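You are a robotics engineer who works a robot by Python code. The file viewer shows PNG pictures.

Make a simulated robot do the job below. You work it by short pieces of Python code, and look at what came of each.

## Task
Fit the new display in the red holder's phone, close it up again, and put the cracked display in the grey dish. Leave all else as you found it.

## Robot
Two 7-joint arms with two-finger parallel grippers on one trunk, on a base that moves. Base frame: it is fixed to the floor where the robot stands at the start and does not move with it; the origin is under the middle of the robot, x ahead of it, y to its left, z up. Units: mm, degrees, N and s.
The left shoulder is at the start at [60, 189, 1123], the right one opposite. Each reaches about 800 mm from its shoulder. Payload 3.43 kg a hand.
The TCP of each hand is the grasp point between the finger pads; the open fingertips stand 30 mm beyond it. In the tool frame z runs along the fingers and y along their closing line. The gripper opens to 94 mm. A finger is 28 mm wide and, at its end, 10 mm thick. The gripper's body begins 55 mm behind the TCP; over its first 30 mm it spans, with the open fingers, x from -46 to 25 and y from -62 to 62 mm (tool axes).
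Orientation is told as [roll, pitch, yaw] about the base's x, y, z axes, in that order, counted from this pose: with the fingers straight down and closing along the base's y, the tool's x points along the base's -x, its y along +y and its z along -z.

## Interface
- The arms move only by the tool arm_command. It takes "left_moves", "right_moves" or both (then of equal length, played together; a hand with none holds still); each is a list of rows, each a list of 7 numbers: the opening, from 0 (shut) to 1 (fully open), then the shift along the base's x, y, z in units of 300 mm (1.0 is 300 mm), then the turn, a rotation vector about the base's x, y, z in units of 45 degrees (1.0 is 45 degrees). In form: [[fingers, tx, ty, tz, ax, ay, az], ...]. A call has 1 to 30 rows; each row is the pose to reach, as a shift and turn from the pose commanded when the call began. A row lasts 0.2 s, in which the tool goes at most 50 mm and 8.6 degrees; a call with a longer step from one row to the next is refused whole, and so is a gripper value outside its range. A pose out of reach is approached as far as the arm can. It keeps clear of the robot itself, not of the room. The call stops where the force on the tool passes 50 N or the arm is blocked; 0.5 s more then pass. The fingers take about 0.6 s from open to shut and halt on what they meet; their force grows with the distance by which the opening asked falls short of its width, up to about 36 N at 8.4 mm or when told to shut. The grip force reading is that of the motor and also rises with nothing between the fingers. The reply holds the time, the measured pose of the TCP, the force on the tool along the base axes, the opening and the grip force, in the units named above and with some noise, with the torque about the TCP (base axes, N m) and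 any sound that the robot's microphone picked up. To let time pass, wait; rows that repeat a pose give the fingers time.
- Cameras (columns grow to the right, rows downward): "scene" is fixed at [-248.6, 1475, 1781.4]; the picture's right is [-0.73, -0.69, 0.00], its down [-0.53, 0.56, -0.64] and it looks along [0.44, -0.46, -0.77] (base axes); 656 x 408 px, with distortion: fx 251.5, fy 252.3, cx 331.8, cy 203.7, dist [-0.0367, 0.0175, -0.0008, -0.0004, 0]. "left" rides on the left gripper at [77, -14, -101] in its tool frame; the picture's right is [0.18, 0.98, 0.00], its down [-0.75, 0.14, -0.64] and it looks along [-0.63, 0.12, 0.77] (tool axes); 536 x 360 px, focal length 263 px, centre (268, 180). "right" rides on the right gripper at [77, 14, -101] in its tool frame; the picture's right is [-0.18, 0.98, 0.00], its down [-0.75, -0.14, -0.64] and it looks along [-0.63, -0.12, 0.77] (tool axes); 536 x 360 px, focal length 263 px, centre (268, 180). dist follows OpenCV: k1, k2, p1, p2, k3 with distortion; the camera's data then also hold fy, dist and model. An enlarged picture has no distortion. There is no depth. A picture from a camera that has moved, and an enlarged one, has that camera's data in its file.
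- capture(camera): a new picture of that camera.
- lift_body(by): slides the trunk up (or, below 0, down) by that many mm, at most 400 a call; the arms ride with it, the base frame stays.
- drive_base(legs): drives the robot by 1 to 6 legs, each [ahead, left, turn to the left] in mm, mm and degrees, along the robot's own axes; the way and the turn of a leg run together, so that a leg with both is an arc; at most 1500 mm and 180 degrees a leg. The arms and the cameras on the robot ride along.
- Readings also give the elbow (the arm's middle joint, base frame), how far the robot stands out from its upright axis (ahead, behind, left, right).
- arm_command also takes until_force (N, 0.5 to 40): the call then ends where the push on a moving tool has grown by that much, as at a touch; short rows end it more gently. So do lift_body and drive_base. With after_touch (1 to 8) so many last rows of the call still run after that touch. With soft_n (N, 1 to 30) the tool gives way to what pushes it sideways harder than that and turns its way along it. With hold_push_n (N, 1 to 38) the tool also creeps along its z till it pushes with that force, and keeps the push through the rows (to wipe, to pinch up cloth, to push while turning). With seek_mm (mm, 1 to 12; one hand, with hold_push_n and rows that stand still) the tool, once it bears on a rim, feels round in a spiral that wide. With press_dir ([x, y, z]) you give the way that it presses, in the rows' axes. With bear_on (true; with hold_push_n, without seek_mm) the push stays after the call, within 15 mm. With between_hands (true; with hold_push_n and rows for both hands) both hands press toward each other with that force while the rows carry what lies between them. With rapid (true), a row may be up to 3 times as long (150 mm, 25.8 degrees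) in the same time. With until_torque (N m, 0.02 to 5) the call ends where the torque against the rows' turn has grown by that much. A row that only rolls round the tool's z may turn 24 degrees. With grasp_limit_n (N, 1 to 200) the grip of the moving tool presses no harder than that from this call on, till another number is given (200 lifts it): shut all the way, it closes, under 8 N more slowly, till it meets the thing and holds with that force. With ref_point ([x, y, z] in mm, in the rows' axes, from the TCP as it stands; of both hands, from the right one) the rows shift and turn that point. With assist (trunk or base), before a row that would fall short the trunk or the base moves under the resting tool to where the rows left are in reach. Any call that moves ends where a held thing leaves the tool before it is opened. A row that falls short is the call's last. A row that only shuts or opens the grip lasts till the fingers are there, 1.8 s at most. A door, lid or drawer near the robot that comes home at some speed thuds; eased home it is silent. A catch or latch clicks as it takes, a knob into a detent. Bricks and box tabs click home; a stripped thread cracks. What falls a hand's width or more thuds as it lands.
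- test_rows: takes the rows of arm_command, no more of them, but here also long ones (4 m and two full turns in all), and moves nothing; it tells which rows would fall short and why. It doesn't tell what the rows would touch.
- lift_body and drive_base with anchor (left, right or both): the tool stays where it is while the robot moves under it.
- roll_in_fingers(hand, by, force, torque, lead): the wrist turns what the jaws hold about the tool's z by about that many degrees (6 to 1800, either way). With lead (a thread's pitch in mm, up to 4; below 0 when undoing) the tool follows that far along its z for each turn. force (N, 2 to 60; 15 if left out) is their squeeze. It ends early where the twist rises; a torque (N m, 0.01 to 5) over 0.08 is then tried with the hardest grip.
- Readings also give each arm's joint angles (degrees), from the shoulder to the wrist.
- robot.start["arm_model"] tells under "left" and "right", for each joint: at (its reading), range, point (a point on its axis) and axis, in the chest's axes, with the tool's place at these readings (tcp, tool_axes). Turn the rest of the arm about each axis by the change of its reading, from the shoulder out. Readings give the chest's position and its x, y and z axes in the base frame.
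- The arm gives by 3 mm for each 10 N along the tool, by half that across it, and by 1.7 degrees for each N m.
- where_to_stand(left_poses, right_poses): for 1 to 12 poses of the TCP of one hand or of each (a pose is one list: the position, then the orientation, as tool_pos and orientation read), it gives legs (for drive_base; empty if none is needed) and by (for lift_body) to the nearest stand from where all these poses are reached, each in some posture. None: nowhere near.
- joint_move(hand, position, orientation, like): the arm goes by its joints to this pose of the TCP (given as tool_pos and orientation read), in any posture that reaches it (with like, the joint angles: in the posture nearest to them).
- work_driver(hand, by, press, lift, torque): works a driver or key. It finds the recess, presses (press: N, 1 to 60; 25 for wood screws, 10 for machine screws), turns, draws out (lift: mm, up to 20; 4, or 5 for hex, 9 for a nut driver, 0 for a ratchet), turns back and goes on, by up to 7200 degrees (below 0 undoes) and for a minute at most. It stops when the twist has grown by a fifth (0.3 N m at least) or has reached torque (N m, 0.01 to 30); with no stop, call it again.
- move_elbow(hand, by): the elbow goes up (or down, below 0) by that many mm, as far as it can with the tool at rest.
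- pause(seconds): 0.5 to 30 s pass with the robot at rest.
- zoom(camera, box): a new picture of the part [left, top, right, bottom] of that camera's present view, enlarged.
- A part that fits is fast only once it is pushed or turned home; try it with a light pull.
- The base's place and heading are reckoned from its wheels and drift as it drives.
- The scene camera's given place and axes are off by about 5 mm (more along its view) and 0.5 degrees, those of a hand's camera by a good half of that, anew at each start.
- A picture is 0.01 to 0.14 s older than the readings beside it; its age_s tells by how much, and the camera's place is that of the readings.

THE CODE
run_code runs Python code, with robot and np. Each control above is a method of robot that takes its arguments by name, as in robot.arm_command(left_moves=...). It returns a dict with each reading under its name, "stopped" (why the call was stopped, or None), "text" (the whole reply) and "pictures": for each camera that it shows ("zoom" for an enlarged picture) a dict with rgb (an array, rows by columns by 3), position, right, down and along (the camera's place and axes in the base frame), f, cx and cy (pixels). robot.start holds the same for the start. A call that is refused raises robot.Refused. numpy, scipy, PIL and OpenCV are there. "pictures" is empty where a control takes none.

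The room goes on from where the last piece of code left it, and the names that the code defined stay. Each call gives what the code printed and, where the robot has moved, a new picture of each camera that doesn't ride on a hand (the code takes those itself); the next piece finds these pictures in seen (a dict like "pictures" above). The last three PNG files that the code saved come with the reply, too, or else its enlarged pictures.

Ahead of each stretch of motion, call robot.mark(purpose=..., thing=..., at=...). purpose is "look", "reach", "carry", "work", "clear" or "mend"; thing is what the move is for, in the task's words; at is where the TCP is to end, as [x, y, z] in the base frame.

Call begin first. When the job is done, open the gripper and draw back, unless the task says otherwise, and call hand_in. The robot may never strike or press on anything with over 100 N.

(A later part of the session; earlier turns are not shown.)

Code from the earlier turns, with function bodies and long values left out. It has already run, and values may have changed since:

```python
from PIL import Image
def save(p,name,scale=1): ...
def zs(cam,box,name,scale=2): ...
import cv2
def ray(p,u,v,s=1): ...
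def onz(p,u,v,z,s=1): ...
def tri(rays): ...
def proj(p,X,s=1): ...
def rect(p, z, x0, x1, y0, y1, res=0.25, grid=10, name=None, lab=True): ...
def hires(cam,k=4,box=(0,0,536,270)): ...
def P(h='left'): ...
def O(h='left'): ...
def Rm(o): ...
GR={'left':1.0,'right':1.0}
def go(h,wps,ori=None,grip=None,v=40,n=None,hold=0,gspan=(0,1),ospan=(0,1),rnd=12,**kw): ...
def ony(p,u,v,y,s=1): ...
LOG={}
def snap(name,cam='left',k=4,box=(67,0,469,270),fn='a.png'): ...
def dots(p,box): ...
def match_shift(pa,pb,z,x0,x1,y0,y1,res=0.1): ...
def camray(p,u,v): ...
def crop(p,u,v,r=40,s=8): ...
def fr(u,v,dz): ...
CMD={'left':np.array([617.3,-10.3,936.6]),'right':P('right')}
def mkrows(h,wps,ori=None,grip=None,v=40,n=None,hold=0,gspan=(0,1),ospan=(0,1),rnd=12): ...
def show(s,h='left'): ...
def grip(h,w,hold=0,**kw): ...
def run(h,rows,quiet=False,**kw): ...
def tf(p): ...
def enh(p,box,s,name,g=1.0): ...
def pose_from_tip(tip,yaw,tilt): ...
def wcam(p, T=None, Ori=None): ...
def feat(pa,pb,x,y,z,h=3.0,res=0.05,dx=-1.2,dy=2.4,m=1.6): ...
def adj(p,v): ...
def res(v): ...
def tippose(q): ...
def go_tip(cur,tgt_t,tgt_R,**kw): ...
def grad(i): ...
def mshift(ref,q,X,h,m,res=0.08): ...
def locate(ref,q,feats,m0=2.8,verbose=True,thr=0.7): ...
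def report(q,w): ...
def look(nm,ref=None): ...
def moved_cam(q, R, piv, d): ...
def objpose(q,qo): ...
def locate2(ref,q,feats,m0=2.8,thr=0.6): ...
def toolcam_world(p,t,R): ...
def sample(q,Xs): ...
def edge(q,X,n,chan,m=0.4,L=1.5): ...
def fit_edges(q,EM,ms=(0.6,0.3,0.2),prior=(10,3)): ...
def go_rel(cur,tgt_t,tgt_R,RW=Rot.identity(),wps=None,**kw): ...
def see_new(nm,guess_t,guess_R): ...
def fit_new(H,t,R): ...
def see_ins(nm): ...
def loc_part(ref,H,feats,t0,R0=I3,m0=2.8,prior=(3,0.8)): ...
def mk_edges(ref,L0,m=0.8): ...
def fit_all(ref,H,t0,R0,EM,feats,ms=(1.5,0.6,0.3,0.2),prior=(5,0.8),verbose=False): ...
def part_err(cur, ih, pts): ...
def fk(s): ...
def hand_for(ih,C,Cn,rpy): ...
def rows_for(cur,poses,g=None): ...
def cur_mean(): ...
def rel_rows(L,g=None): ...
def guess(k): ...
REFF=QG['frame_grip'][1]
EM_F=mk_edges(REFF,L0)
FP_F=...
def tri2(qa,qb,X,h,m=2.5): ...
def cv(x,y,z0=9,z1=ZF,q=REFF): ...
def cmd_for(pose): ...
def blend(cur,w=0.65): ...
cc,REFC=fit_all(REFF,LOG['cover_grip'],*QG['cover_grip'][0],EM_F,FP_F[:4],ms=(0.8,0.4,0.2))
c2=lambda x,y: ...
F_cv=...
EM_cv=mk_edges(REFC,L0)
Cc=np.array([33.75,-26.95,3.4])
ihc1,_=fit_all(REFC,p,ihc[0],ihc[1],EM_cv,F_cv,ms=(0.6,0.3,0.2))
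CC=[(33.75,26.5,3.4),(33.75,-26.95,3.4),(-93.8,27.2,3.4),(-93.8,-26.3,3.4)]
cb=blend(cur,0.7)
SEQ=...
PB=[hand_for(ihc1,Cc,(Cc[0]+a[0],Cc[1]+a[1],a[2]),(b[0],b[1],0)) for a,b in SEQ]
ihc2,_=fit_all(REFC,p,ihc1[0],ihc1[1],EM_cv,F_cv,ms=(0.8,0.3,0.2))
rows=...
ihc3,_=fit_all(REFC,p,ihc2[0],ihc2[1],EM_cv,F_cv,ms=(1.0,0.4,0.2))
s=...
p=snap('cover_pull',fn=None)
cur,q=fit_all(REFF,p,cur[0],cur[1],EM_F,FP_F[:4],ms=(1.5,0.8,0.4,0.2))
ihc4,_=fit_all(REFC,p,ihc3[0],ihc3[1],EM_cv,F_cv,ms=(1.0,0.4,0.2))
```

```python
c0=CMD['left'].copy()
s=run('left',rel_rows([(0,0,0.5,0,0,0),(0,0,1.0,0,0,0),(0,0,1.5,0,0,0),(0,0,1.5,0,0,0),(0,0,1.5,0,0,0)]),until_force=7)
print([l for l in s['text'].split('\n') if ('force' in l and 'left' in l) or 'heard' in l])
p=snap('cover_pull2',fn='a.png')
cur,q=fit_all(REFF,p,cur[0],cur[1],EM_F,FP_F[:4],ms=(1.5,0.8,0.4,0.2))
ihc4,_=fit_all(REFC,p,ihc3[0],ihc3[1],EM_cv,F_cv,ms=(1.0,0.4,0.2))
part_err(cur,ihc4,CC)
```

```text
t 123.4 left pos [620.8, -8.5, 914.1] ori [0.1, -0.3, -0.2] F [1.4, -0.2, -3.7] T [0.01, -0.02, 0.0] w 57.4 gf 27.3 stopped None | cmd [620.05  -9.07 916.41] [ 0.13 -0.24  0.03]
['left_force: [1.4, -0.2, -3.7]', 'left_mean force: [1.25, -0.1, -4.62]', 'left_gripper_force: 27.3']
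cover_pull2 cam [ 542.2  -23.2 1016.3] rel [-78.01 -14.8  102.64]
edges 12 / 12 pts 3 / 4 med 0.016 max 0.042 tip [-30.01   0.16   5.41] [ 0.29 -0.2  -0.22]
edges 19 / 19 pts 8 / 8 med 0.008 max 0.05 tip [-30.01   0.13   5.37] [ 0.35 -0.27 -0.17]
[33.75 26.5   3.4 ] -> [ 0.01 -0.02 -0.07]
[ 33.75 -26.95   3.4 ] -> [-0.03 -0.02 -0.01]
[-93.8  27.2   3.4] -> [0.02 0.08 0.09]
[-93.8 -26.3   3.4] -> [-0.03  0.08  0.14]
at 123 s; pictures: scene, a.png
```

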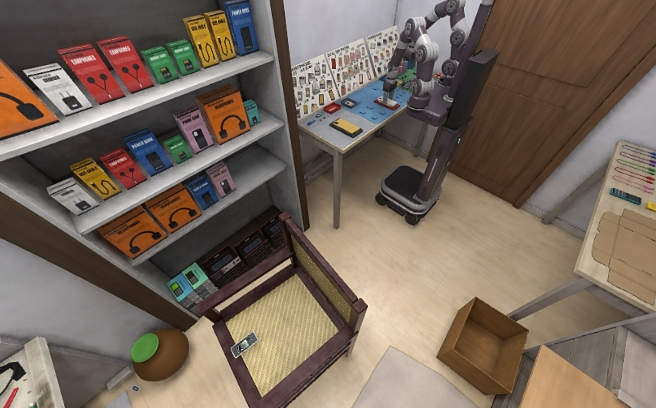

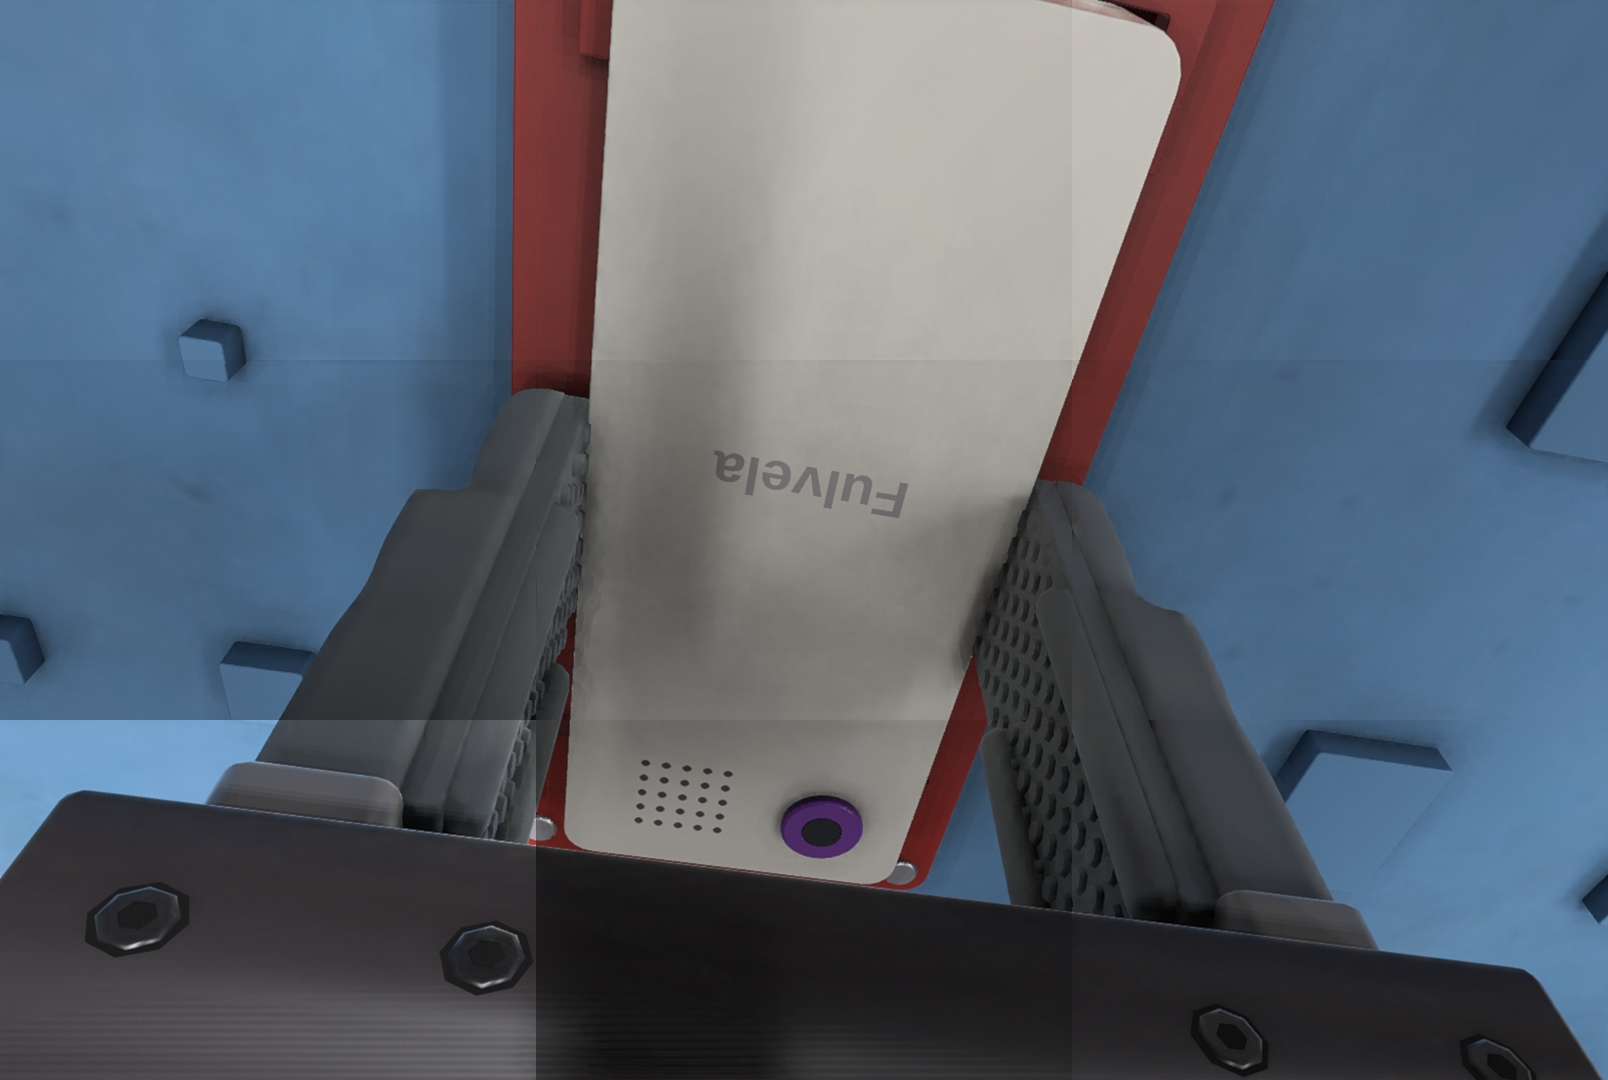

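```python
robot.mark(purpose='clear',thing='back cover',at=[660,70,1040])
pre=rel_rows([(0,0,-1.3,0,0,0)],g=60/94)+rel_rows([(0,0,-1.0,0,0,0)],g=66/94)+rel_rows([(0,0,2,0,0,0)],g=70/94)
GR['left']=70/94
rest=mkrows('left',[CMD['left']+[0,0,45],[660,70,1040]],ori=[0,0,0],grip=94,v=38,rnd=20)
rest=[r for r in rest if r[3]*300>4]
s=run('left',pre+rest)
p=snap('final',k=4,box=(0,0,536,270),fn='a.png')
zs('scene',[350,84,404,120],'b.png',2)
zs('scene',[290,40,450,147],'c.png',2)
```

```text
t 126.2 left pos [659.4, 71.5, 1039.8] ori [-0.4, -0.2, -0.5] F [0.1, -0.1, -0.8] T [0.01, 0.02, 0.03] w 94.0 gf 0.0 stopped None | cmd [ 660.   70. 1040.] [-0.  0.  0.]
final cam [ 582.5   58.5 1142.1] rel [-76.43 -14.39 102.47]
at 126 s; pictures: scene, b.png, c.png
```

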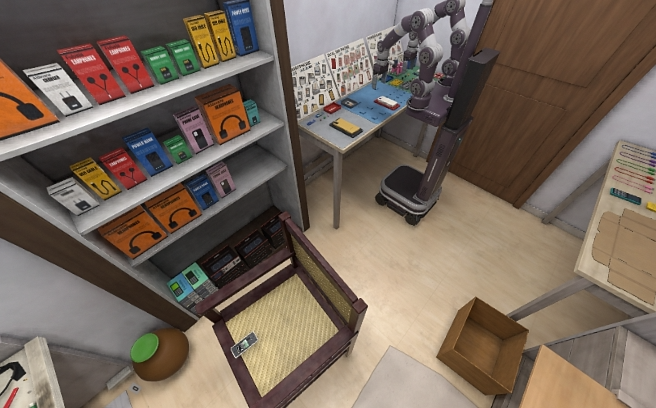

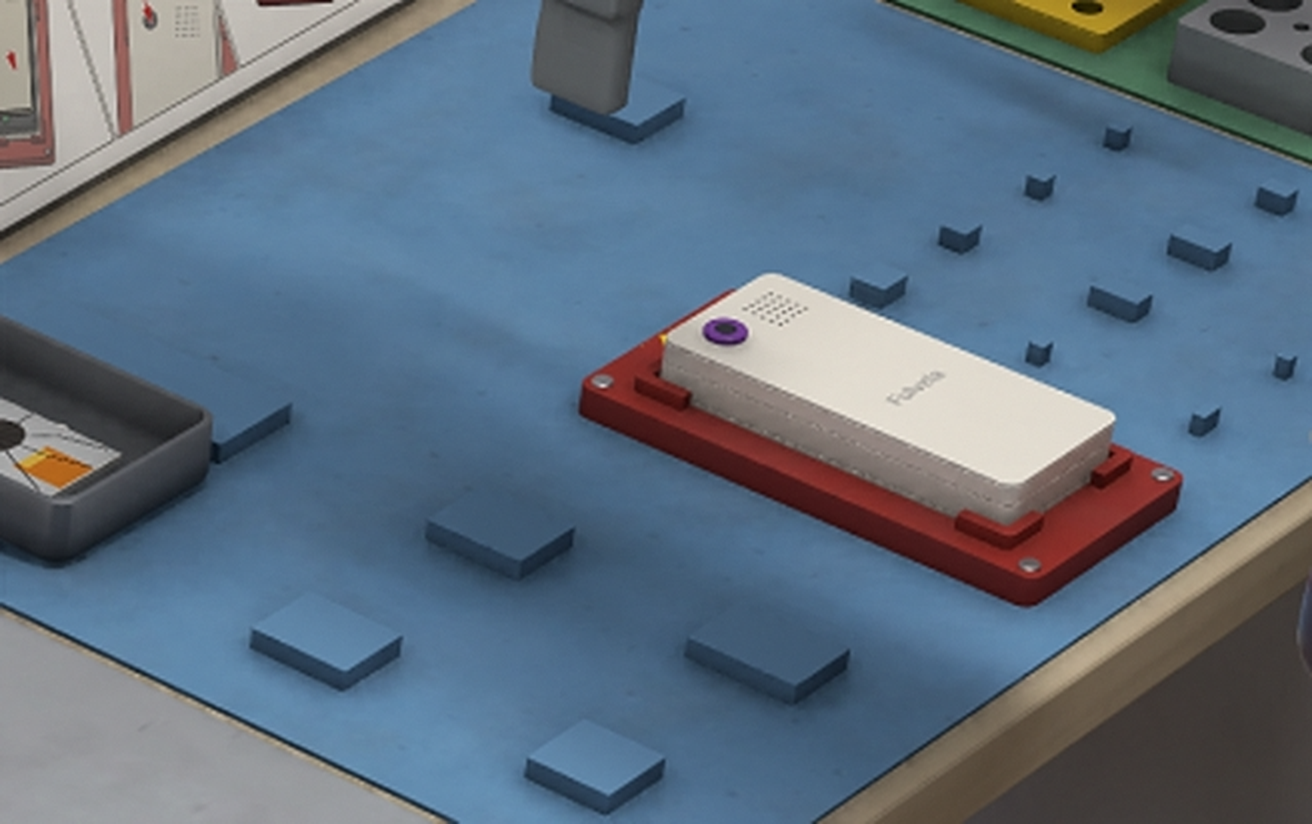

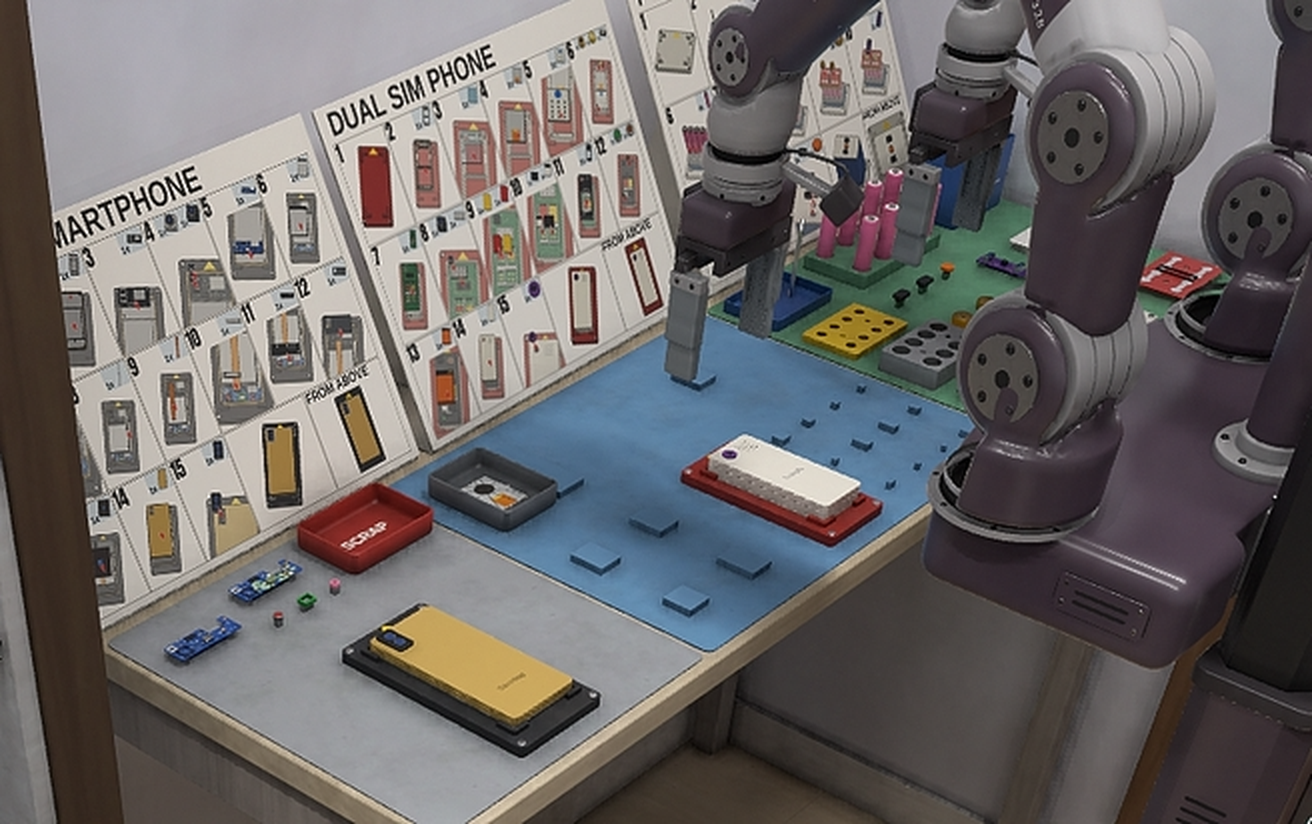

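```python
save(LOG['final'],'a.png')
a=robot.start['pictures']['scene']['rgb']; b=robot.capture(camera='scene')['pictures']['scene']['rgb']
up=lambda im: cv2.resize(im[20:160,285:460],None,fx=5,fy=5,interpolation=cv2.INTER_CUBIC)
Image.fromarray(np.hstack([up(a),up(b)])).save('b.png')
zs('scene',[378,93,402,111],'c.png',2)
```

```text
at 126 s; pictures: b.png, c.png
```

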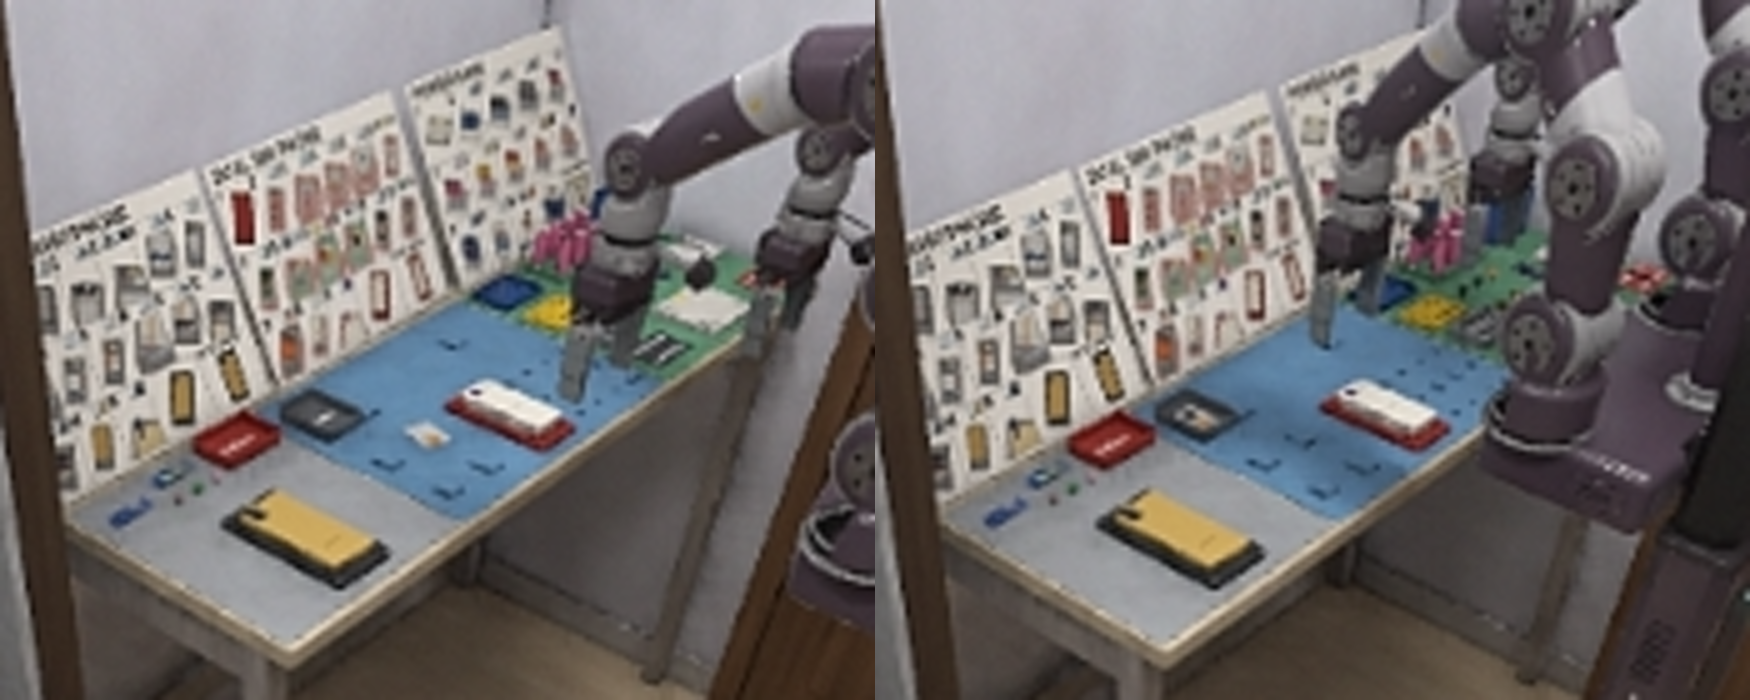

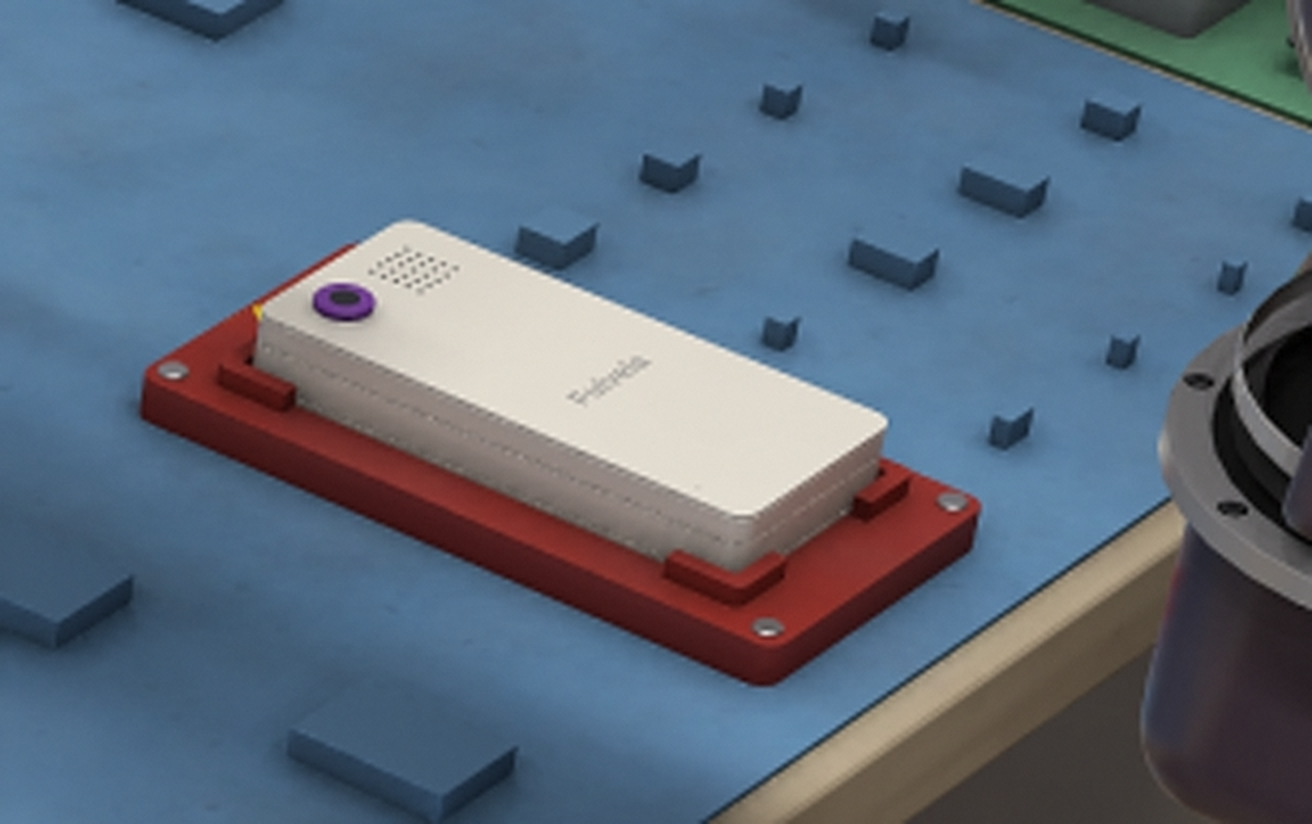

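Request:
hand_in()

```text
Handed in.
```

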